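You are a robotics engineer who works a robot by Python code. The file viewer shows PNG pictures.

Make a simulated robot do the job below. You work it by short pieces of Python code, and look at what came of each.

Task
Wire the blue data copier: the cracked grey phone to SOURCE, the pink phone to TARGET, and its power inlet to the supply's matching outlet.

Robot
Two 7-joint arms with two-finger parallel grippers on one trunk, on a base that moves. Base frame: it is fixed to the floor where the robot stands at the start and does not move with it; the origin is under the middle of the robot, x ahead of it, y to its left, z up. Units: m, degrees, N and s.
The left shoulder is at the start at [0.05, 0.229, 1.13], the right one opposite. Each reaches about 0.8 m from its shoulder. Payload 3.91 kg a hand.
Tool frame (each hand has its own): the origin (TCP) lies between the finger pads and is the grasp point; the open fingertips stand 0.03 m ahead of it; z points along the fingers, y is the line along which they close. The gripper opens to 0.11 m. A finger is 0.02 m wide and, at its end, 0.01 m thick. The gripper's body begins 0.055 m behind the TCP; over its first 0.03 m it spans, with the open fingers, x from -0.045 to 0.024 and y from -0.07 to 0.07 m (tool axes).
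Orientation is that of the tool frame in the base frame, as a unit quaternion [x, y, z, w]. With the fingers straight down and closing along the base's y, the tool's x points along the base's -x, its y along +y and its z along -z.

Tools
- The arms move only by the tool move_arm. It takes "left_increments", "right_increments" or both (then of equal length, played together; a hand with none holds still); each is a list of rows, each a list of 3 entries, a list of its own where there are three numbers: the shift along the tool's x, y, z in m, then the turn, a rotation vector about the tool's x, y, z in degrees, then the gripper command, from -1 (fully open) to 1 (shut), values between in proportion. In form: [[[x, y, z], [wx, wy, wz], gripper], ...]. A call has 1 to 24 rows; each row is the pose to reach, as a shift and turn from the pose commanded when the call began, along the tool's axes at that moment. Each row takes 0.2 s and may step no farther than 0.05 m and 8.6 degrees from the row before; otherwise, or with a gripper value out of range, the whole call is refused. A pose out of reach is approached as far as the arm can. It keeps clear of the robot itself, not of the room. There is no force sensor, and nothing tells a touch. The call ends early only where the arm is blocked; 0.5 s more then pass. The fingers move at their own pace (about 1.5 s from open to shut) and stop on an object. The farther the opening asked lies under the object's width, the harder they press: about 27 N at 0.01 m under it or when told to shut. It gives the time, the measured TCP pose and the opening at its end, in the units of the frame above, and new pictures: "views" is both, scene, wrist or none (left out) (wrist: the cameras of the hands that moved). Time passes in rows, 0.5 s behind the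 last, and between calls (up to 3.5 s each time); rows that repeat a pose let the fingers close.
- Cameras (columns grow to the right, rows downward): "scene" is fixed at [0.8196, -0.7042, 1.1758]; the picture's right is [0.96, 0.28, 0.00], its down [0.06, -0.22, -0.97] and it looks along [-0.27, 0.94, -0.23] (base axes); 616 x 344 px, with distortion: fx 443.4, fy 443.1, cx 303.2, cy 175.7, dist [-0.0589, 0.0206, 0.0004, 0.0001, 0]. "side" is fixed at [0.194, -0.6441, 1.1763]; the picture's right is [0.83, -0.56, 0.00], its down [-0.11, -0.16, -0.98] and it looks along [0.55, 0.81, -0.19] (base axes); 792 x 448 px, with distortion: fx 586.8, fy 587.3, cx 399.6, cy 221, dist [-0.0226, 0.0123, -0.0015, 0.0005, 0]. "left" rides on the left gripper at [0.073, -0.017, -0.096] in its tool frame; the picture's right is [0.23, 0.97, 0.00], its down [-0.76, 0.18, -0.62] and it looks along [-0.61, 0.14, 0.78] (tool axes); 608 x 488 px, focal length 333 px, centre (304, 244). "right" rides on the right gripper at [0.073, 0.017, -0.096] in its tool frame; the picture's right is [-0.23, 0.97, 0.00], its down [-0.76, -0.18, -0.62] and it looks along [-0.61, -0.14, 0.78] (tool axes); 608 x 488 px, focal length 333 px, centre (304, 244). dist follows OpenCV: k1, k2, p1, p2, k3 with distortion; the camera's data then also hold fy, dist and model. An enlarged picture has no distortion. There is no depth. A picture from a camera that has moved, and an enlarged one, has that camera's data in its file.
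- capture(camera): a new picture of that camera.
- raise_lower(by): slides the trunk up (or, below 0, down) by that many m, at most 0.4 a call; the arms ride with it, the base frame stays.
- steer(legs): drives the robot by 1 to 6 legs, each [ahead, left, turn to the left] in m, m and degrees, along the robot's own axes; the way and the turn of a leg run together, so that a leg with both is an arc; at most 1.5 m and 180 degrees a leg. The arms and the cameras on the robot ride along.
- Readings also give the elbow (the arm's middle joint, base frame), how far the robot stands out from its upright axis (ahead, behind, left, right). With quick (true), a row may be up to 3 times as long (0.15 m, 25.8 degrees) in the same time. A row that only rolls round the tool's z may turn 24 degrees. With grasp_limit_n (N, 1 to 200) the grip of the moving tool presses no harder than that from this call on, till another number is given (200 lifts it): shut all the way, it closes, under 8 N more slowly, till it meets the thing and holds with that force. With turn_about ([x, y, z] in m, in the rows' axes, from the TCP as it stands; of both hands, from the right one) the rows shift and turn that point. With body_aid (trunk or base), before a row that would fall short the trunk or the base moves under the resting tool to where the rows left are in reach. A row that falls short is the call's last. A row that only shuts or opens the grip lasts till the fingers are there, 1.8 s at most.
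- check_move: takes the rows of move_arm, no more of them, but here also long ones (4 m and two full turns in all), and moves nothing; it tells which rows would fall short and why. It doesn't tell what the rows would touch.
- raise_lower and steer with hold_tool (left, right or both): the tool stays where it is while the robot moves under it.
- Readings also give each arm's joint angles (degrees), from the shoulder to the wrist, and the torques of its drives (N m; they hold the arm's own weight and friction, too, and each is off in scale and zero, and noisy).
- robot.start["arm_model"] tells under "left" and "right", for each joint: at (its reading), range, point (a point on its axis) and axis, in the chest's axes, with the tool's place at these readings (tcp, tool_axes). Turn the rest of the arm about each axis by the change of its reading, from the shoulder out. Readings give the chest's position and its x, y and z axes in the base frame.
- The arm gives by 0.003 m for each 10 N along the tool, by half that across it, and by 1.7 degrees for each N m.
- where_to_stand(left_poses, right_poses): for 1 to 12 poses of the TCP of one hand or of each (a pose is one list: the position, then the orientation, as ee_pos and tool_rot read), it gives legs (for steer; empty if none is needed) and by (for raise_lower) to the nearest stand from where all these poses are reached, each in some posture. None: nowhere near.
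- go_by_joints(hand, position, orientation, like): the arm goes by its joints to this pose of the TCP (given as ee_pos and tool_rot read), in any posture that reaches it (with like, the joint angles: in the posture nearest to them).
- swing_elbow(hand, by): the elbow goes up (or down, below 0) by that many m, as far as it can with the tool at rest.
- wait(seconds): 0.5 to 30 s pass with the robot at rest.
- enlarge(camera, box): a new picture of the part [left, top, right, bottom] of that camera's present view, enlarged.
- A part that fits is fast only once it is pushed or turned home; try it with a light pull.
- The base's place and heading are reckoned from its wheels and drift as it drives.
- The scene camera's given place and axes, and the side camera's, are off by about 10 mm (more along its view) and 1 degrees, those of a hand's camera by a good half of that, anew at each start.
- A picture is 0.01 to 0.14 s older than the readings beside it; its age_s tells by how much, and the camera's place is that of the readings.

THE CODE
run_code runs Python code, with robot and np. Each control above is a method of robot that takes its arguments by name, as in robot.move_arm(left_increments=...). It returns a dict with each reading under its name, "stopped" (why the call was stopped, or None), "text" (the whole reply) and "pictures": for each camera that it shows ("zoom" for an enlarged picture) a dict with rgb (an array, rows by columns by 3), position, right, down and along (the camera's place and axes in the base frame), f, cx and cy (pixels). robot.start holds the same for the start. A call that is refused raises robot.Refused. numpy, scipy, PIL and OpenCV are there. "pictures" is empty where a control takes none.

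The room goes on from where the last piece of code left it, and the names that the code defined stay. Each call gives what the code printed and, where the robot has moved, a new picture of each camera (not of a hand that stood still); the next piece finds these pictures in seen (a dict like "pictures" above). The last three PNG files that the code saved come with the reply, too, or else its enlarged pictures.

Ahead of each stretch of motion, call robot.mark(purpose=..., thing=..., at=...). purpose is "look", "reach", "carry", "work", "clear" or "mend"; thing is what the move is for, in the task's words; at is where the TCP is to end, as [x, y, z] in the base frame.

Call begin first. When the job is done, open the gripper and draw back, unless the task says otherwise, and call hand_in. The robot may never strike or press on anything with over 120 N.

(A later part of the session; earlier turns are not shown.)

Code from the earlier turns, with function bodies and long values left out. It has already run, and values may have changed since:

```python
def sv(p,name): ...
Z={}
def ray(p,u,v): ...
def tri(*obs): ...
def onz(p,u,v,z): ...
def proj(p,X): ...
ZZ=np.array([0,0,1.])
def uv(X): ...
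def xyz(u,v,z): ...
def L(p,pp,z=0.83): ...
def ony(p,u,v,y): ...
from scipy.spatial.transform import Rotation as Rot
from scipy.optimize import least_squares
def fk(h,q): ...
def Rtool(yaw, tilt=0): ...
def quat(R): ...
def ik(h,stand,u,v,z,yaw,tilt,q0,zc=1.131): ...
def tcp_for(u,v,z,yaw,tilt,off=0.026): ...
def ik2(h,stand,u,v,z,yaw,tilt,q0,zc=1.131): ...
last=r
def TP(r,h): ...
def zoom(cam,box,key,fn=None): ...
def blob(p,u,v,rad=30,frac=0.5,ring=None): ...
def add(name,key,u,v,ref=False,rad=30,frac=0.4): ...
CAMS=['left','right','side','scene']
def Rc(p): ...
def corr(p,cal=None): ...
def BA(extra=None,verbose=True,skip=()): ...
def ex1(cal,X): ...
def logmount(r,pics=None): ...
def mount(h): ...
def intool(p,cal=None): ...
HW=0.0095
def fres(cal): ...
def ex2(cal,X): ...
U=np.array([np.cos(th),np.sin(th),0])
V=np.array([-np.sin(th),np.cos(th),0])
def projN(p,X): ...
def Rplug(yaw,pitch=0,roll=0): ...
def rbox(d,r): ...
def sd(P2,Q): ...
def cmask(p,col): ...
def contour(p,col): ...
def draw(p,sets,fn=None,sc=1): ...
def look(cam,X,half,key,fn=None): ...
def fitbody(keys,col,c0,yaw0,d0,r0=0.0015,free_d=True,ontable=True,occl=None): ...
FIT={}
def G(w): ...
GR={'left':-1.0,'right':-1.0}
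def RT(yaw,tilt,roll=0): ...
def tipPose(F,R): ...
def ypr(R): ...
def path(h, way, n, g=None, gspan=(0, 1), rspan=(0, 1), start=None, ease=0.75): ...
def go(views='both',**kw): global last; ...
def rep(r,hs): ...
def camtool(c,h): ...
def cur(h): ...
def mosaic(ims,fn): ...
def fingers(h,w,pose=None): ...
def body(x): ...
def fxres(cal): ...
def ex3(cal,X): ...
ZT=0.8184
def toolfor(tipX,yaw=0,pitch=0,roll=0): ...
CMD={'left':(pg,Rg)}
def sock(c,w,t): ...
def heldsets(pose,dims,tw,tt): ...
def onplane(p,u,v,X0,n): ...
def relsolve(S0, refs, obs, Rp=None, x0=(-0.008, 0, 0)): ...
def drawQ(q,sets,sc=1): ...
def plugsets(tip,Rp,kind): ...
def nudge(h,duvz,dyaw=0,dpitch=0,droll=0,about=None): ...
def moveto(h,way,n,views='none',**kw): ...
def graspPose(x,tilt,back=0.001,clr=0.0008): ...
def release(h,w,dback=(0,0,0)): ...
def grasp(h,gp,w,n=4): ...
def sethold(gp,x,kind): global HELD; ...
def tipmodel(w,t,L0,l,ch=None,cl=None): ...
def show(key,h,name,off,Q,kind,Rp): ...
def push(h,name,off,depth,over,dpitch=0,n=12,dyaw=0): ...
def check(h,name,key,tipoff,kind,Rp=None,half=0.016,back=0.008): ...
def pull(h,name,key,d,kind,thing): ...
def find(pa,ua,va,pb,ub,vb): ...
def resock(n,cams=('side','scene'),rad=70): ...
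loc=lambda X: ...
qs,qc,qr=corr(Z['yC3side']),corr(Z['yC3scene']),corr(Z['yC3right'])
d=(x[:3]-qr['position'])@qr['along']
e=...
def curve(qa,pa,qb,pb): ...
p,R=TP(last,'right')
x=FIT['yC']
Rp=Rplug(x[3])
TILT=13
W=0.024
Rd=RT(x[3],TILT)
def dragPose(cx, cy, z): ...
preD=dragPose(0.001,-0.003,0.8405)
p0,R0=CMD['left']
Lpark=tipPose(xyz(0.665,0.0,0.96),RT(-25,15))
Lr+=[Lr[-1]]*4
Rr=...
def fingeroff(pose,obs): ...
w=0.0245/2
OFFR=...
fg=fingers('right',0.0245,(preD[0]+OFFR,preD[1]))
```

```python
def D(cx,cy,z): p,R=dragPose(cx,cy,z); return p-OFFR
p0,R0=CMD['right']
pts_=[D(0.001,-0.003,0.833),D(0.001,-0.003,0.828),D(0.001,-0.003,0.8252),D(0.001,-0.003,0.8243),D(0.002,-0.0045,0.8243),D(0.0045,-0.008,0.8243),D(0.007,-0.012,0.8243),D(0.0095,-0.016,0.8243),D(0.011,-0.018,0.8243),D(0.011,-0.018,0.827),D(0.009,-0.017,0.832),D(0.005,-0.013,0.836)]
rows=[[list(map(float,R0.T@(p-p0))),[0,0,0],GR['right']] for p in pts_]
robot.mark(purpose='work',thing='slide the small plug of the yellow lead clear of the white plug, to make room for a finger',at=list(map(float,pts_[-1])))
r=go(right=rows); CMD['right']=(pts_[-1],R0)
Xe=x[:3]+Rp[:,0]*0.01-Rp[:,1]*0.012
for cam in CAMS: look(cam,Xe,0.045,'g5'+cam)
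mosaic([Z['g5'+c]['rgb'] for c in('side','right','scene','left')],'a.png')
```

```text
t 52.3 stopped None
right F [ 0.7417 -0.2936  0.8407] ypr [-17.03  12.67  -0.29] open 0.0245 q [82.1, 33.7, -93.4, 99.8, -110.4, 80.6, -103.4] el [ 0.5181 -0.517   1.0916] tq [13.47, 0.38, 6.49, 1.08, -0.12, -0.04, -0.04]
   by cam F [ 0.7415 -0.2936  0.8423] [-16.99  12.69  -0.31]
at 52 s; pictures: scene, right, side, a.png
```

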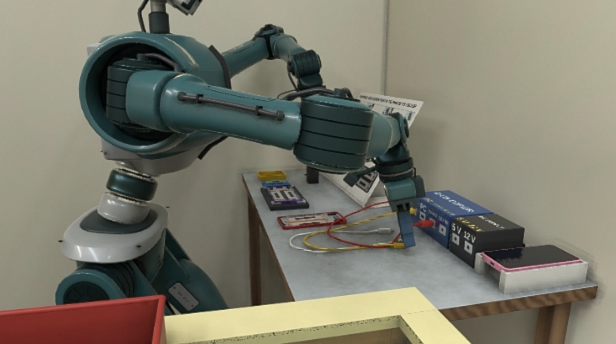

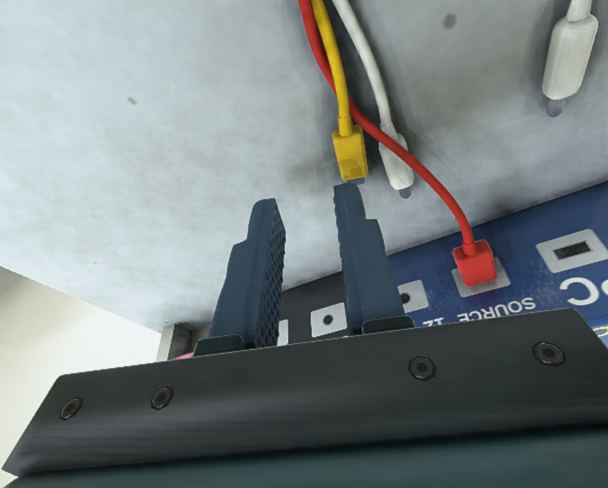

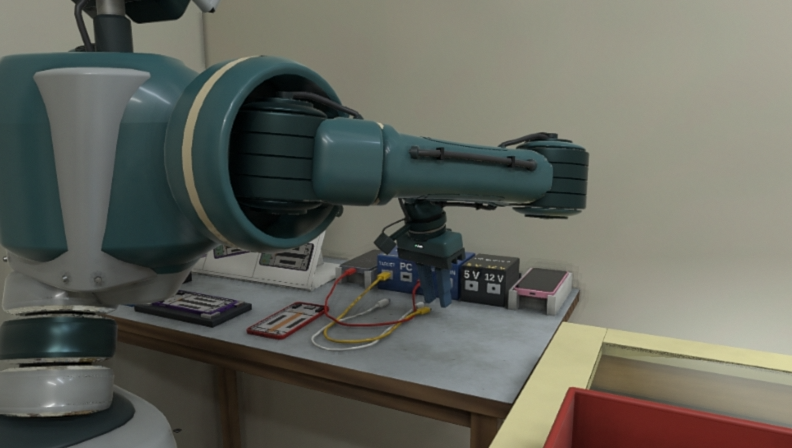

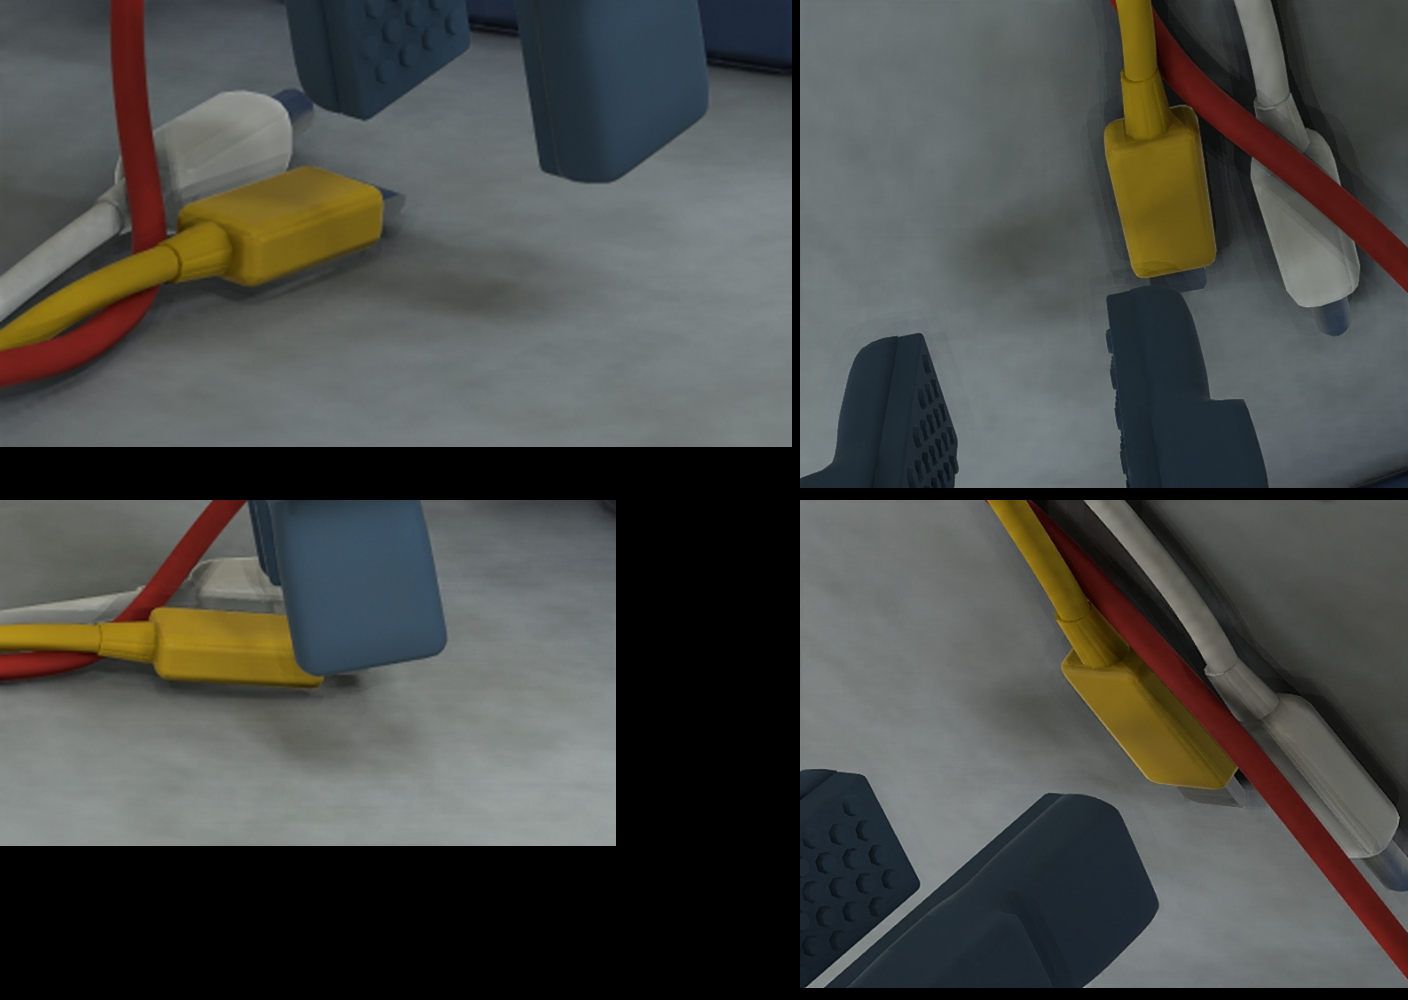

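```python
xo=x.copy()
FIT['yC'],M=fitbody(['g5side','g5scene'],'y',x[:3]-V*0.002,-20,np.array([.0244,.012,.007]),free_d=False)
OFF2=fingeroff(CMD['right'],[('g5side',(HW,w,.03),(364,120)),('g5side',(-HW,w,.03),(470,45)),('g5side',(HW,-w,.03),(540,171)),('g5scene',(HW,w,.03),(268,87))])
x=FIT['yC']; Rp=Rplug(x[3]); loc=lambda X:(Rp.T@(X-np.r_[x[:2],ZT]))*1000
qs,qc=corr(Z['g5side']),corr(Z['g5scene'])
def shiftcam(k,X,px):
    q=corr(Z[k]); e=np.array(px)-proj(q,X); d=(X-q['position'])@q['along']; q['position']=q['position']-(q['right']*e[0]+q['down']*e[1])*d/q['f']; return q
xr,_=fitbody(['g5right'],'y',x[:3],x[3],np.array([.0244,.012,.007]),free_d=False)
qr=shiftcam('g5right',x[:3],proj(corr(Z['g5right']),xr[:3]))
xl,_=fitbody(['g5left'],'y',x[:3],x[3],np.array([.0244,.012,.007]),free_d=False)
ql=shiftcam('g5left',x[:3],proj(corr(Z['g5left']),xl[:3]))
for n,o in [('w2 tip',[(qs,302,102),(qr,535,328),(ql,603,381)]),('w2 boot end',[(qs,112,213),(qr,471,103),(ql,423,170)]),('y boot end',[(qs,170,265),(qc,100,139),(qr,339,77)])]:
    X,e=tri(*o); print(n,uv(X),loc(X).round(1),np.round(e,4))
for X in curve(qr,[(362,50),(385,90),(430,128),(490,172),(550,228),(600,275)],ql,[(215,0),(265,62),(330,130),(400,205),(470,285),(540,375),(607,465)]): print('red',uv(X),loc(X).round(1))
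mosaic([draw(Z['g5side'],[(M,(0,255,0),'hull'),(body(xo),(255,0,255),'hull')]),drawQ(qr,[(M,(0,255,0),'hull'),(body(xo),(255,0,255),'hull')]),draw(Z['g5scene'],[(M,(0,255,0),'hull')]),drawQ(ql,[(M,(0,255,0),'hull')])],'a.png')
```

```text
centre [ 0.7342 -0.2673  0.8234] ypr [-18.5  -1.9  -0.4] dims [24.4 12.   7.   1.4] rms [0.13, 0.23]
finger offset [-1.67  0.85 -1.63] [ 0.44  0.17  0.22  0.12 -0.59 -0.05  0.02 -0.24]
centre [ 0.738  -0.2687  0.8233] ypr [-14.6  -1.7   0.8] dims [24.4 12.   7.   1.6] rms [0.11]
centre [ 0.7727 -0.3259  0.7776] ypr [-12.5  -1.2   2.9] dims [24.4 12.   7.   1.5] rms [0.21]
w2 tip [ 0.7713 -0.2538  0.8237] [30.9 24.5  5.3] [0.0011 0.0004 0.0014]
w2 boot end [ 0.7279 -0.2492  0.8237] [-11.8  15.1   5.3] [0.0008 0.0003 0.0011]
y boot end [ 0.7161 -0.2622  0.8241] [-18.8  -1.    5.7] [0.     0.0003 0.0002]
red [ 0.7156 -0.2586  0.8213] [-20.5   2.3   2.9]
red [ 0.722  -0.2582  0.8218] [-14.5   4.7   3.4]
red [ 0.7282 -0.2549  0.8249] [-9.7  9.8  6.5]
red [ 0.7351 -0.2501  0.8297] [-4.7 16.5 11.3]
red [ 0.7436 -0.2458  0.8346] [ 2.1 23.3 16.2]
red [ 0.7507 -0.2423  0.8391] [ 7.7 29.  20.7]
at 52 s; pictures: a.png
```

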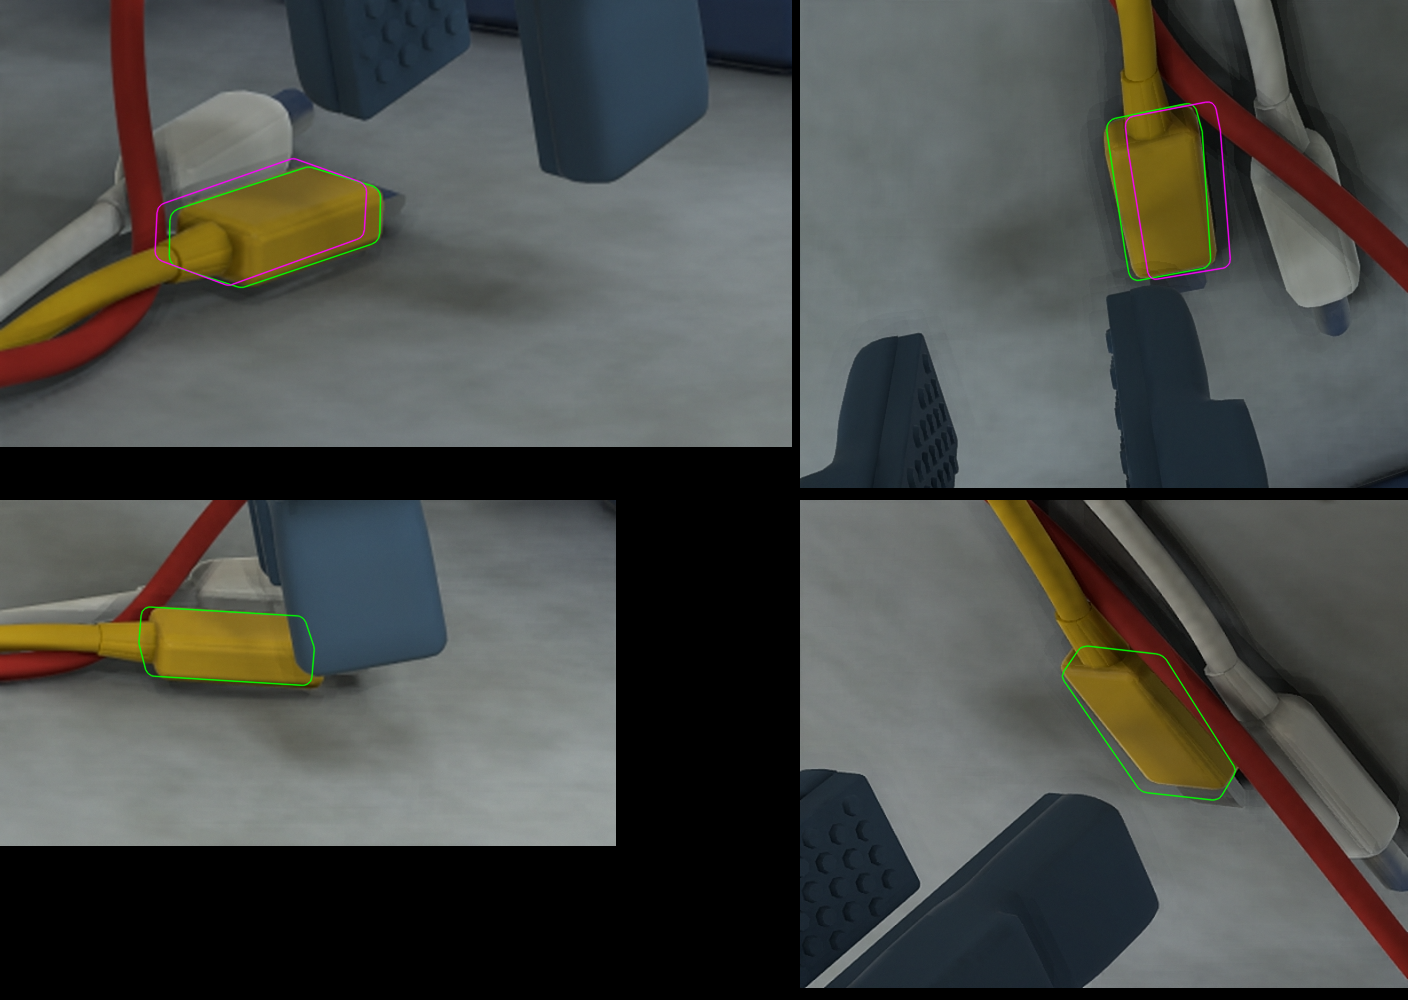

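```python
FIT['yC'],M=fitbody(['g5side','g5scene'],'y',xyz(0.7360,-0.2674,0.8233),-15.5,np.array([.0244,.012,.007]),free_d=False)
x=FIT['yC']; Rp=Rplug(x[3])
qr=shiftcam('g5right',x[:3],proj(corr(Z['g5right']),xr[:3]))
mosaic([draw(Z['g5side'],[(M,(0,255,0),'hull')]),drawQ(qr,[(M,(0,255,0),'hull')]),draw(Z['g5scene'],[(M,(0,255,0),'hull')])],'a.png')
```

```text
centre [ 0.7349 -0.2669  0.8231] ypr [-19.7  -1.3   0.2] dims [24.4 12.   7.   1.5] rms [0.11, 0.18]
at 52 s; pictures: a.png
```

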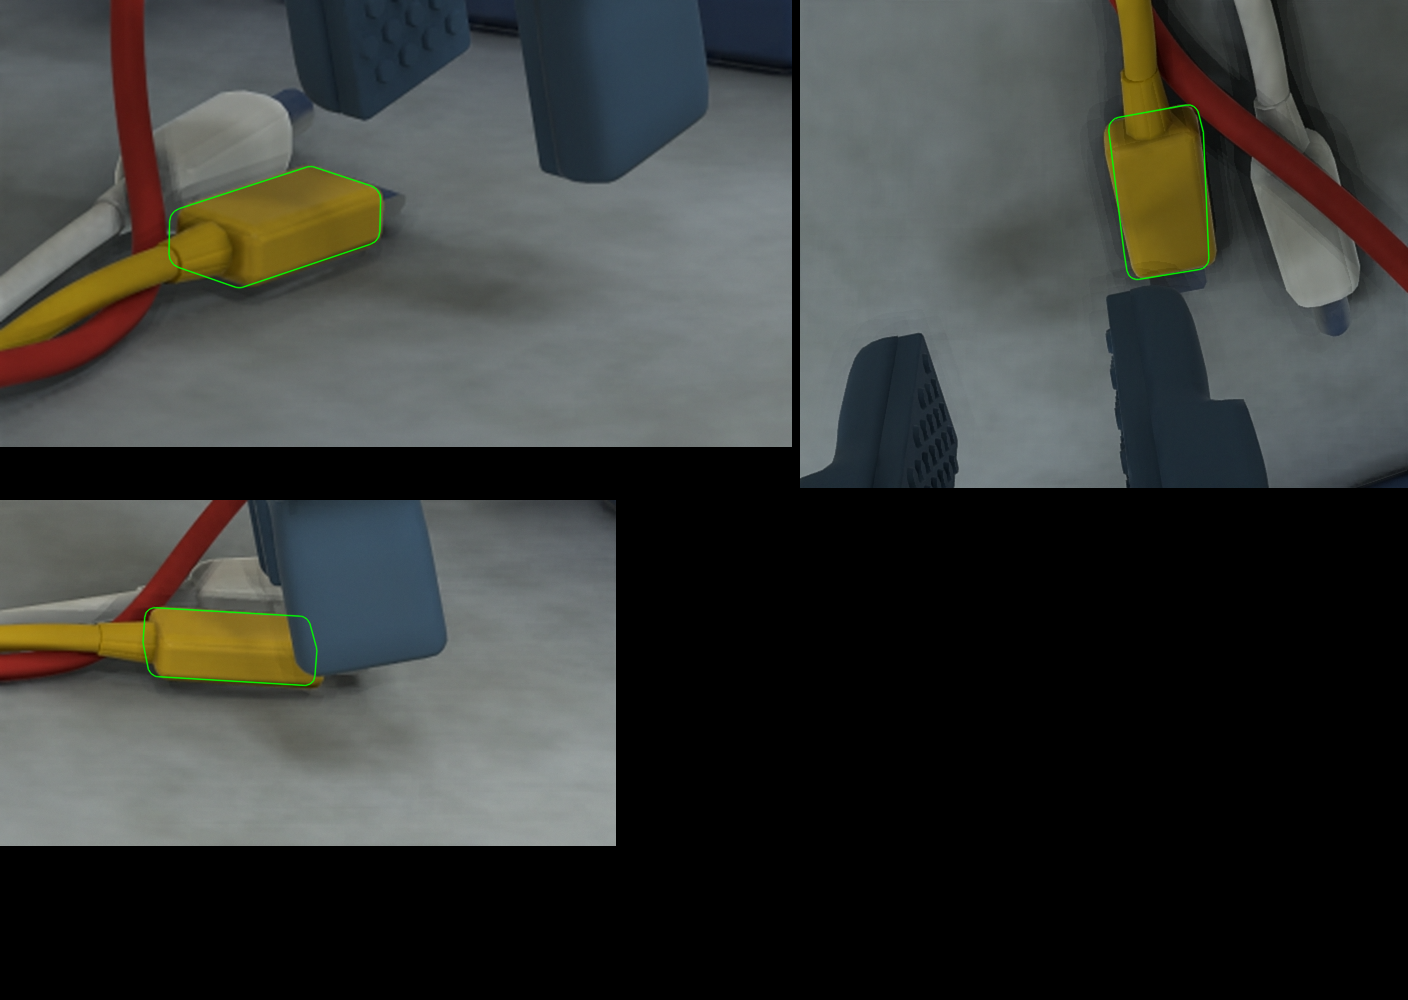

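```python
FIT['yC']=np.r_[xyz(0.7357,-0.2672,0.8233),-15.5,-1.7,0,.0244,.012,.007,.0014]; x=FIT['yC']; Rp=Rplug(x[3])
OFFR=xyz(-0.001,0.0008,-0.0023); W=0.019; Rd=RT(x[3],TILT)
zc=ZT+0.0012
cp=[(0.012,-0.005,0.8375),(0.019,0.001,0.8355),(0.024,0.005,0.831),(0.0255,0.006,0.8255),(0.0245,0.0062,0.8212),(0.022,0.0065,zc),(0.018,0.0074,zc),(0.013,0.0082,zc),(0.007,0.0082,zc),(0.001,0.0082,zc),(-0.004,0.0082,zc),(-0.0075,0.0082,zc),(-0.009,0.0082,zc)]
p0,R0=CMD['right']; rv=np.degrees(Rot.from_matrix(R0.T@Rd).as_rotvec())
pts_=[D(*c) for c in cp]
rows=[[list(map(float,R0.T@(p-p0))),list(map(float,rv*min(1,(i+1)/3))),G(W)] for i,p in enumerate(pts_)]
robot.mark(purpose='reach',thing='small plug of the yellow lead, for the pink phone',at=list(map(float,pts_[-1])))
r=go(right=rows); CMD['right']=(pts_[-1],Rd)
for cam in CAMS: look(cam,x[:3]+ZZ*0.003,0.035,'g6'+cam)
fg=fingers('right',W,(pts_[-1]+OFFR,Rd))
mosaic([draw(Z['g6'+c],[(body(x),(0,255,0),'hull')]+fg) for c in('side','right','scene','left')],'a.png')
```

```text
t 55.2 stopped None
right F [ 0.737 -0.269  0.825] ypr [-15.67  13.2    0.08] open 0.0193 q [80.3, 30.8, -94.4, 100.0, -112.9, 79.4, -101.0] el [ 0.5309 -0.5057  1.0814] tq [12.88, -1.05, 6.33, 1.12, -0.09, 0.0, -0.03]
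   by cam F [ 0.7376 -0.2681  0.8255] [-15.71  13.13   0.2 ]
at 55 s; pictures: scene, right, side, a.png
```

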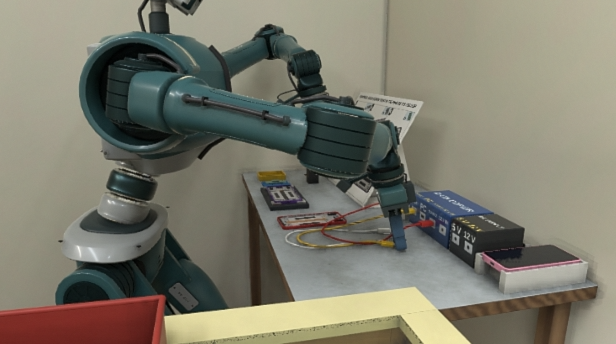

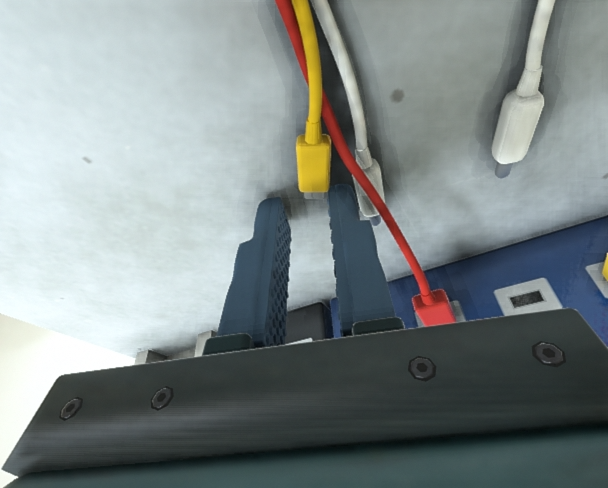

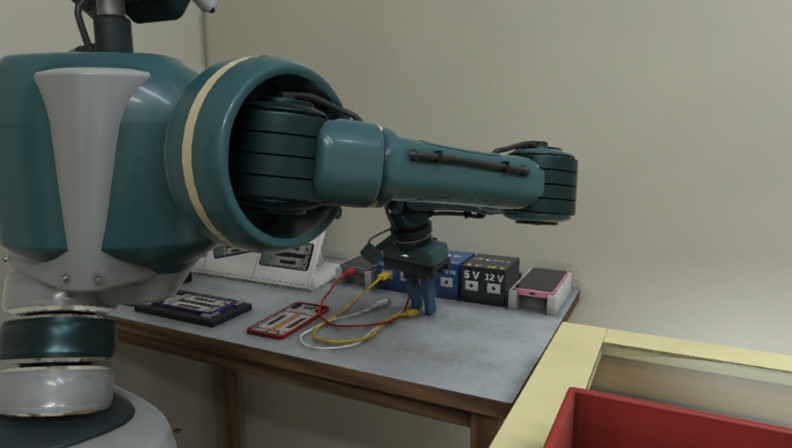

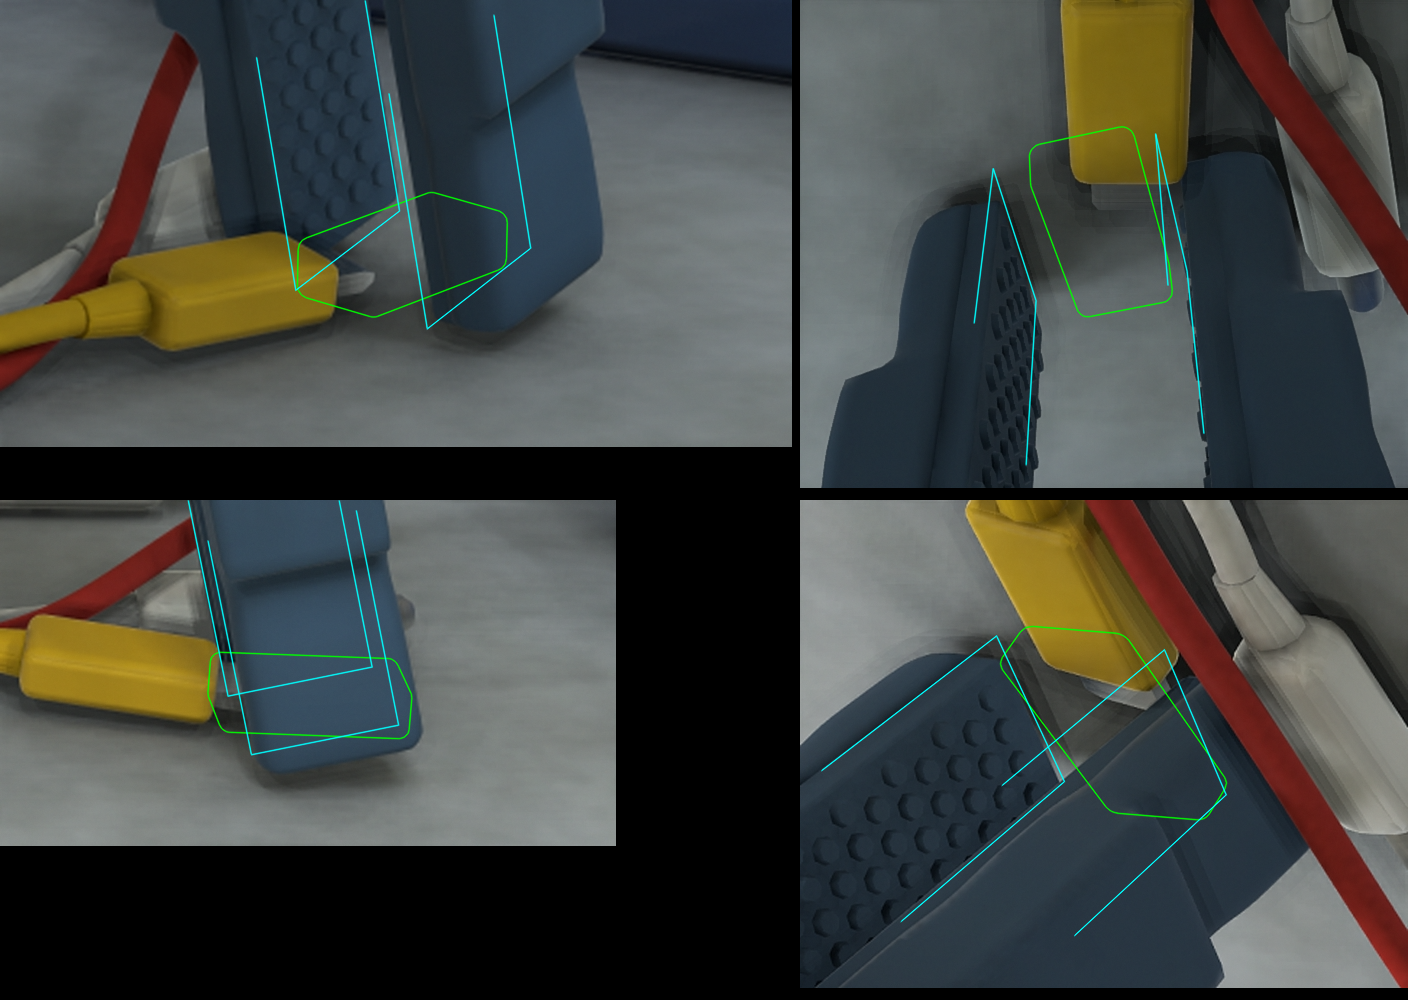

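```python
X=find('g6side',225,290,'g6scene',120,168); print(uv(X))
for cam in CAMS: look(cam,X+V*0.008,0.045,'g7'+cam)
FIT['yC'],M=fitbody(['g6side','g7side','g7scene'],'y',X,-27,np.array([.0244,.012,.007]),free_d=False)
x=FIT['yC']; Rp=Rplug(x[3])
xr,_=fitbody(['g7right'],'y',x[:3],x[3],np.array([.0244,.012,.007]),free_d=False)
mosaic([draw(Z['g7'+c],[(M,(0,255,0),'hull')]) for c in('side','right','scene','left')],'a.png')
look('side',xyz(0.69,-0.22,0.83),0.14,'ovs'); look('scene',xyz(0.69,-0.22,0.83),0.14,'ovc'); look('left',xyz(0.70,-0.22,0.83),0.13,'ovl')
mosaic([Z[k]['rgb'] for k in('ovs','ovl','ovc')],'c.png')
```

```text
[ 0.7148 -0.2548  0.8241]
centre [ 0.715  -0.2543  0.824 ] ypr [-26.   -4.5   4.4] dims [24.4 12.   7.   1.5] rms [0.06, 0.07, 0.1]
centre [ 0.7168 -0.2547  0.8252] ypr [-26.5  -3.2   1.8] dims [24.4 12.   7.   1.6] rms [0.13]
at 55 s; pictures: a.png, c.png
```

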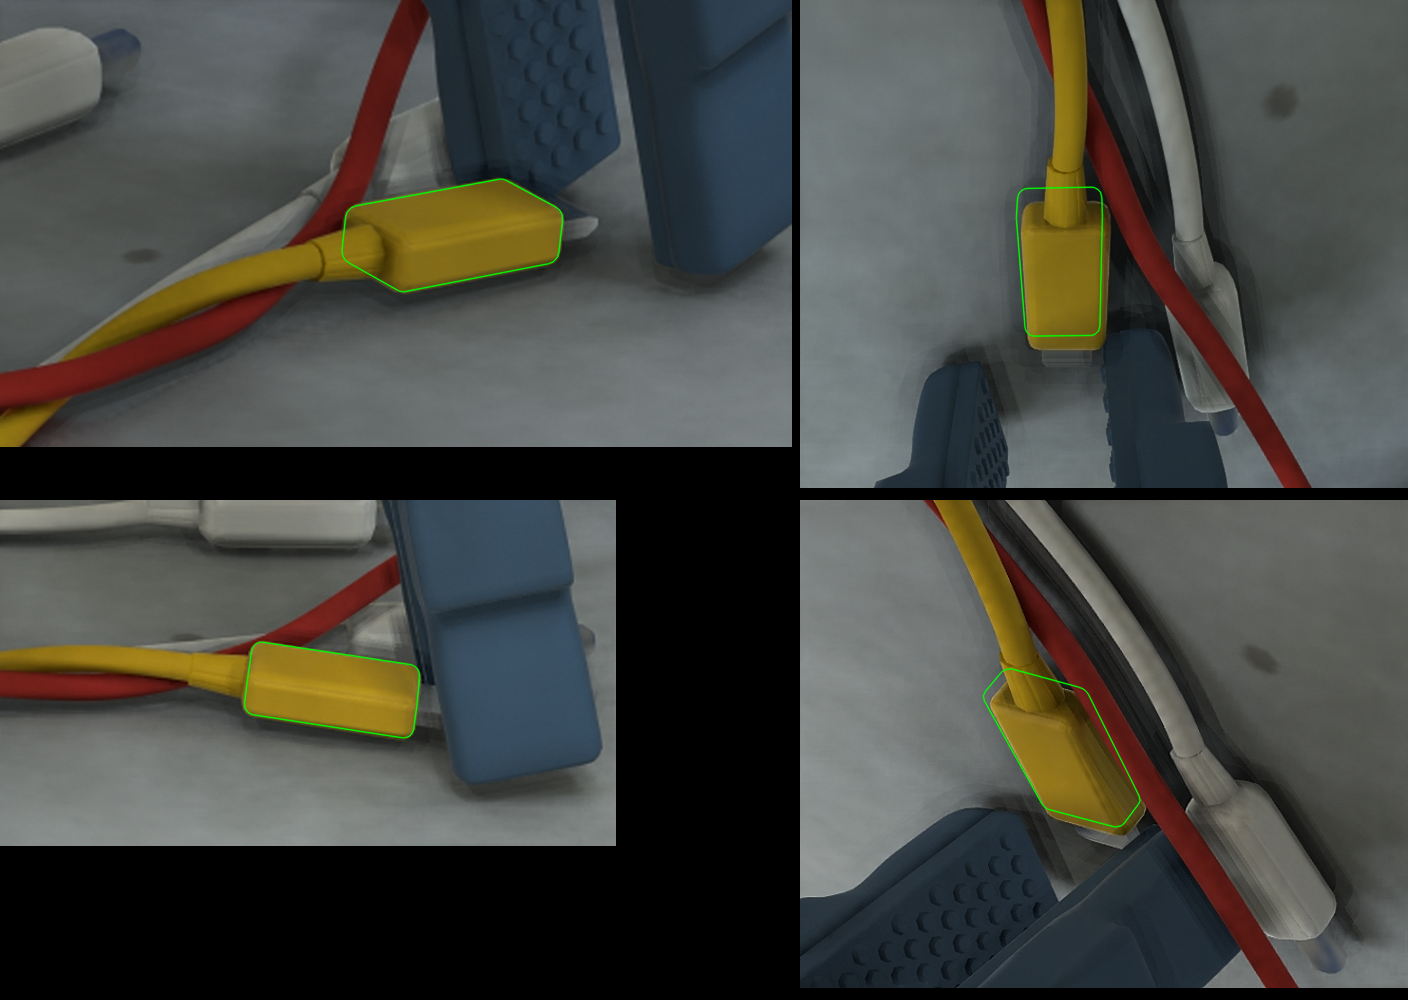

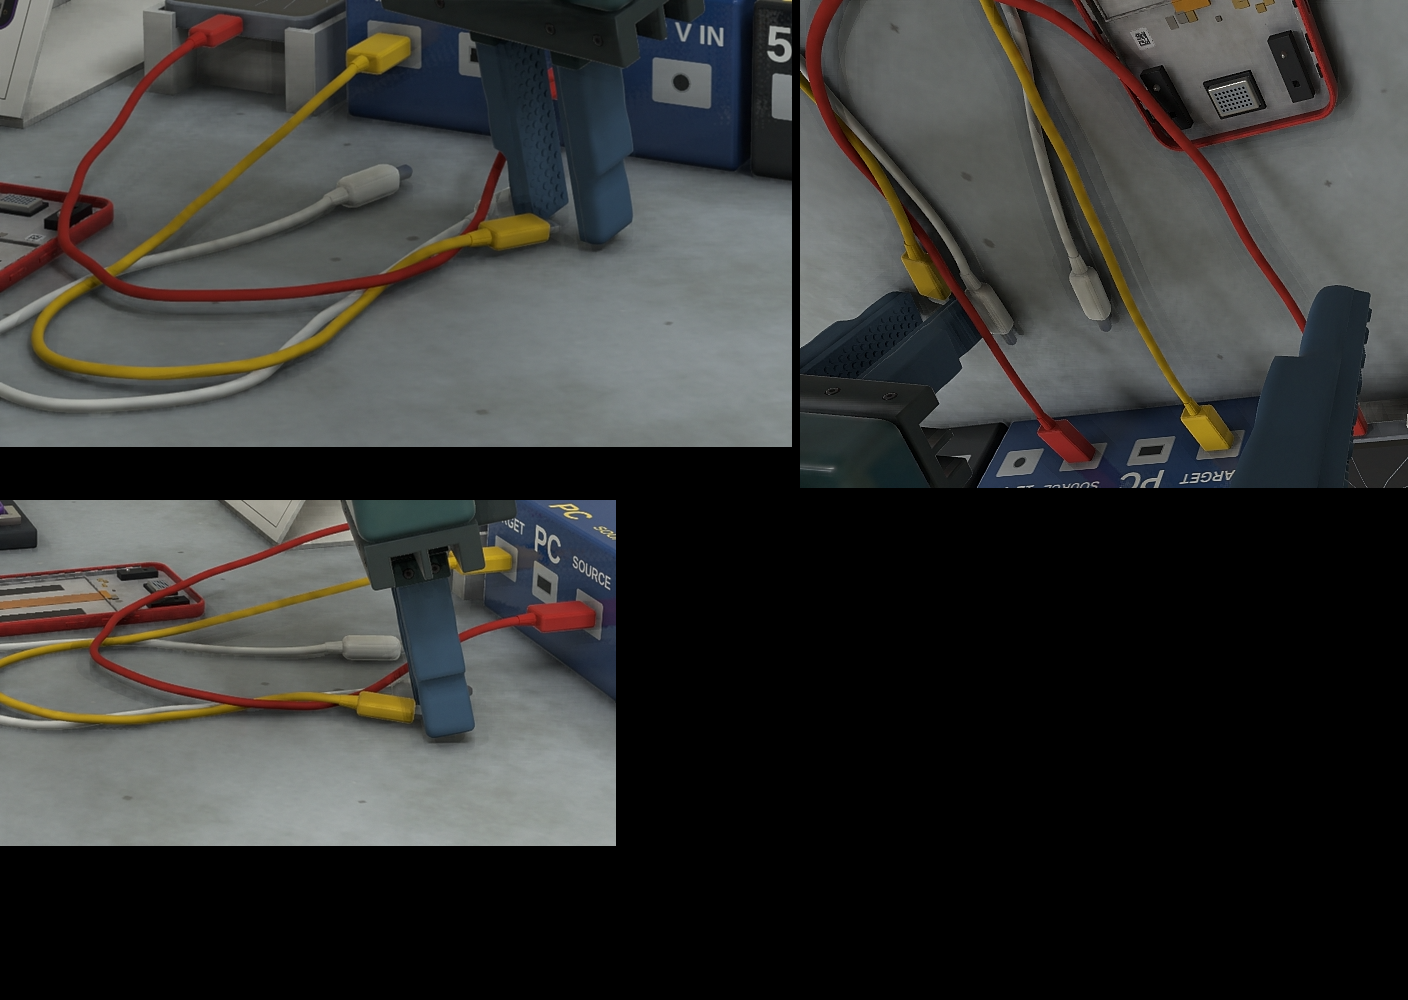

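```python
w=0.0193/2
OFF3=fingeroff(CMD['right'],[('g7side',(-HW,w,.03),(620,150)),('g7side',(HW,-w,.03),(661,268)),('g6side',(-HW,w,.03),(401,196)),('g7scene',(HW,w,.0),(399,40)) if False else ('g7scene',(HW,w,.03),(427,190))])
p,R=CMD['right']
for nm,t in [('L rear',(HW,w,.03)),('R rear',(HW,-w,.03)),('L front',(-HW,w,.03))]: print(nm,loc(p+OFF3+R@np.array(t)).round(1))
fg=fingers('right',0.0193,(p+OFF3,R)); sets=fg+[(tipmodel(.0083,.0026,.0122,.007)@Rplug(*x[3:6]).T+x[:3],(255,0,255),'hull')]
qr=shiftcam('g7right',x[:3],proj(corr(Z['g7right']),xr[:3]))
mosaic([draw(Z['g7side'],sets,sc=2)[100:600,750:1550],drawQ(qr,sets,sc=2)[400:900,200:1000],draw(Z['g7scene'],sets,sc=2)[150:650,420:1220]],'a.png')
```

```text
finger offset [-1.89 -0.02 -0.14] [ 0.51 -0.71 -0.94 -1.23  0.06 -0.04 -0.31  1.96]
L rear [13.4  2.9  3.4]
R rear [ 16.9 -16.    3.4]
L front [31.6  6.3  7.6]
at 55 s; pictures: a.png
```

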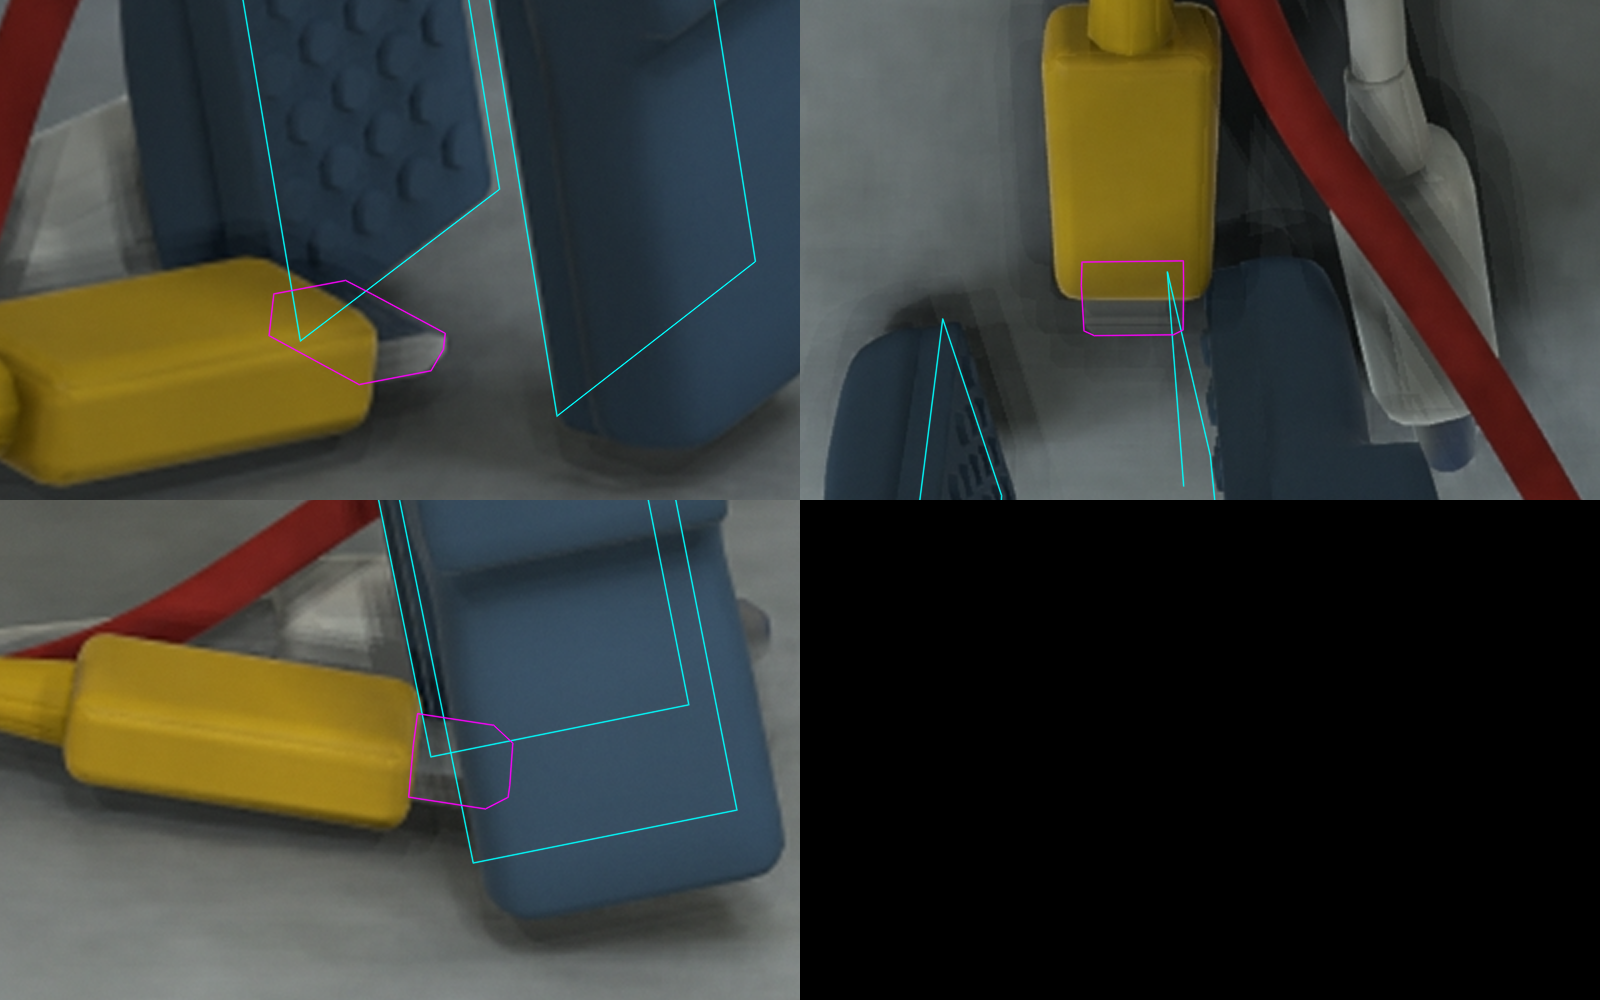

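```python
OFFR=xyz(-0.0005,0.0006,-0.0012)
p0,R0=CMD['right']; corner=p0+OFFR+R0@np.array([HW,w,.03]); print(loc(corner))
t1=nudge('right',(0,0,-0.0011),dyaw=-10,about=corner-OFFR)
rows=path('right',[t1],3,start=CMD['right']); rows+=[[rows[-1][0],rows[-1][1],1.0]]
robot.mark(purpose='mend',thing='small plug of the yellow lead: draw it out of the cluster by its front end',at=list(map(float,xyz(0.757,-0.345,0.852))))
r=go(views='none',right=rows,grasp_limit_n=10); CMD['right']=t1
for cam in ('right','side','scene'): look(cam,x[:3]+Rp[:,0]*0.01,0.035,'g8'+cam)
mosaic([Z['g8'+c]['rgb'] for c in('side','right','scene')],'a.png')
```

```text
[14.3725  4.1138  2.3   ]
t 57.5 stopped None
right F [ 0.7339 -0.2709  0.8236] ypr [-25.51  12.87   0.07] open 0.0076 q [79.8, 29.6, -93.9, 99.1, -113.2, 82.1, -91.2] el [ 0.5336 -0.5012  1.0804] tq [13.11, -0.55, 6.37, 1.1, -0.13, 0.0, -0.01]
at 58 s; pictures: scene, right, side, a.png
```

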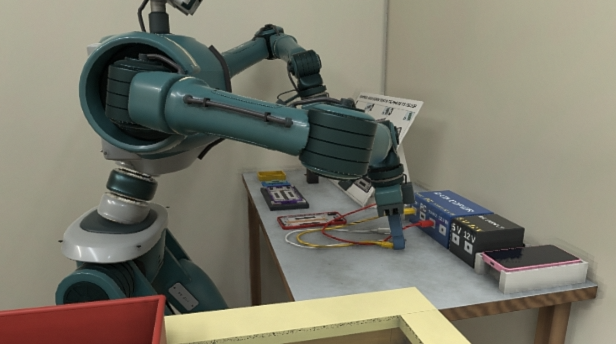

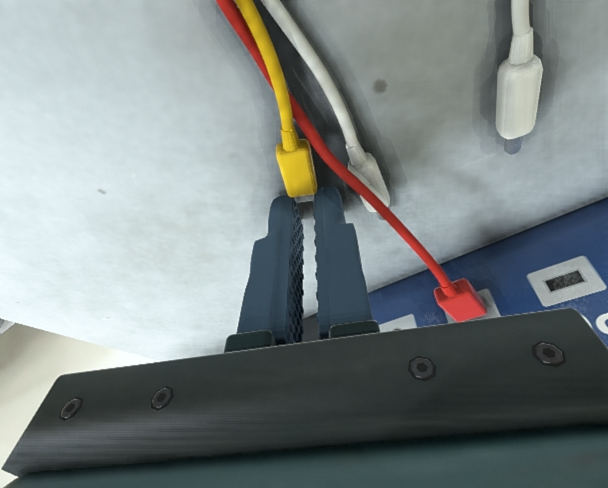

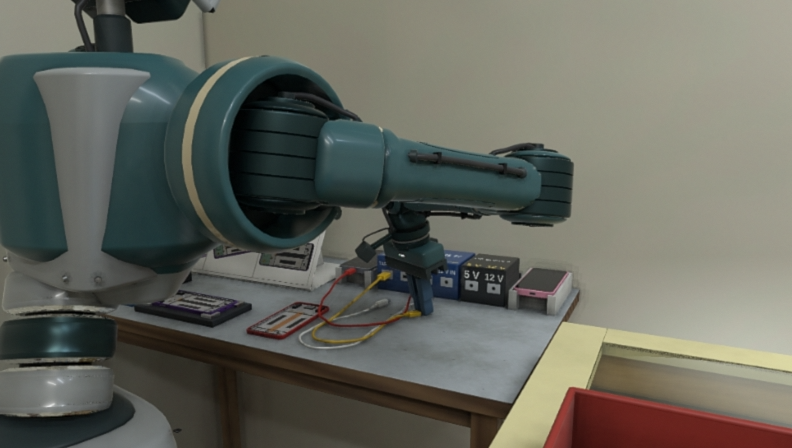

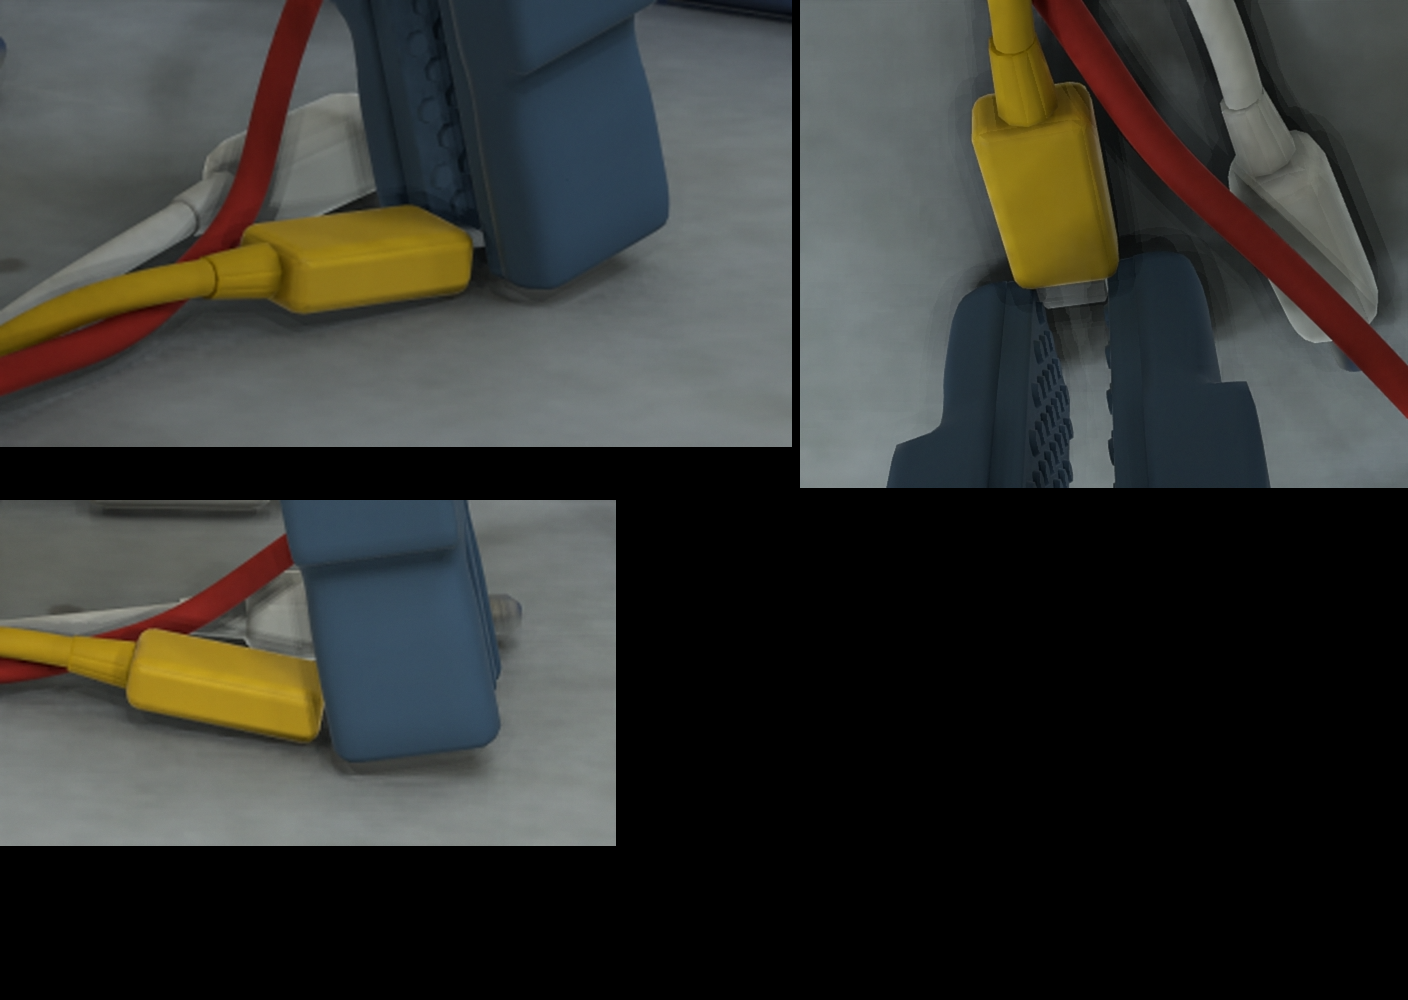

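```python
p0,R0=CMD['right']; F0=p0+R0[:,2]*.03
t=tipPose(np.r_[xyz(0.762,-0.345,0)[:2],F0[2]+0.0003],RT(-50,13))
r=moveto('right',[p0+xyz(0.018,-0.02,0.006),t[0]+xyz(-0.008,0.018,0.005),t],11)
Xe=t[0]+t[1][:,2]*.03-Rplug(-50)[:,0]*0.022
for cam in ('right','side','scene'): look(cam,Xe,0.045,'g9'+cam)
look('left',xyz(0.70,-0.26,0.83),0.13,'ovl')
mosaic([Z[k]['rgb'] for k in('g9side','g9right','g9scene','ovl')],'a.png')
```

```text
t 60.2 stopped None
right F [ 0.7626 -0.3458  0.8246] ypr [-50.06  13.18  -0.  ] open 0.0075 q [79.6, 33.3, -91.9, 90.1, -111.8, 84.6, -79.8] el [ 0.521  -0.5174  1.0781] tq [13.87, -0.83, 6.61, 0.8, -0.07, 0.15, 0.04]
at 60 s; pictures: scene, right, side, a.png
```

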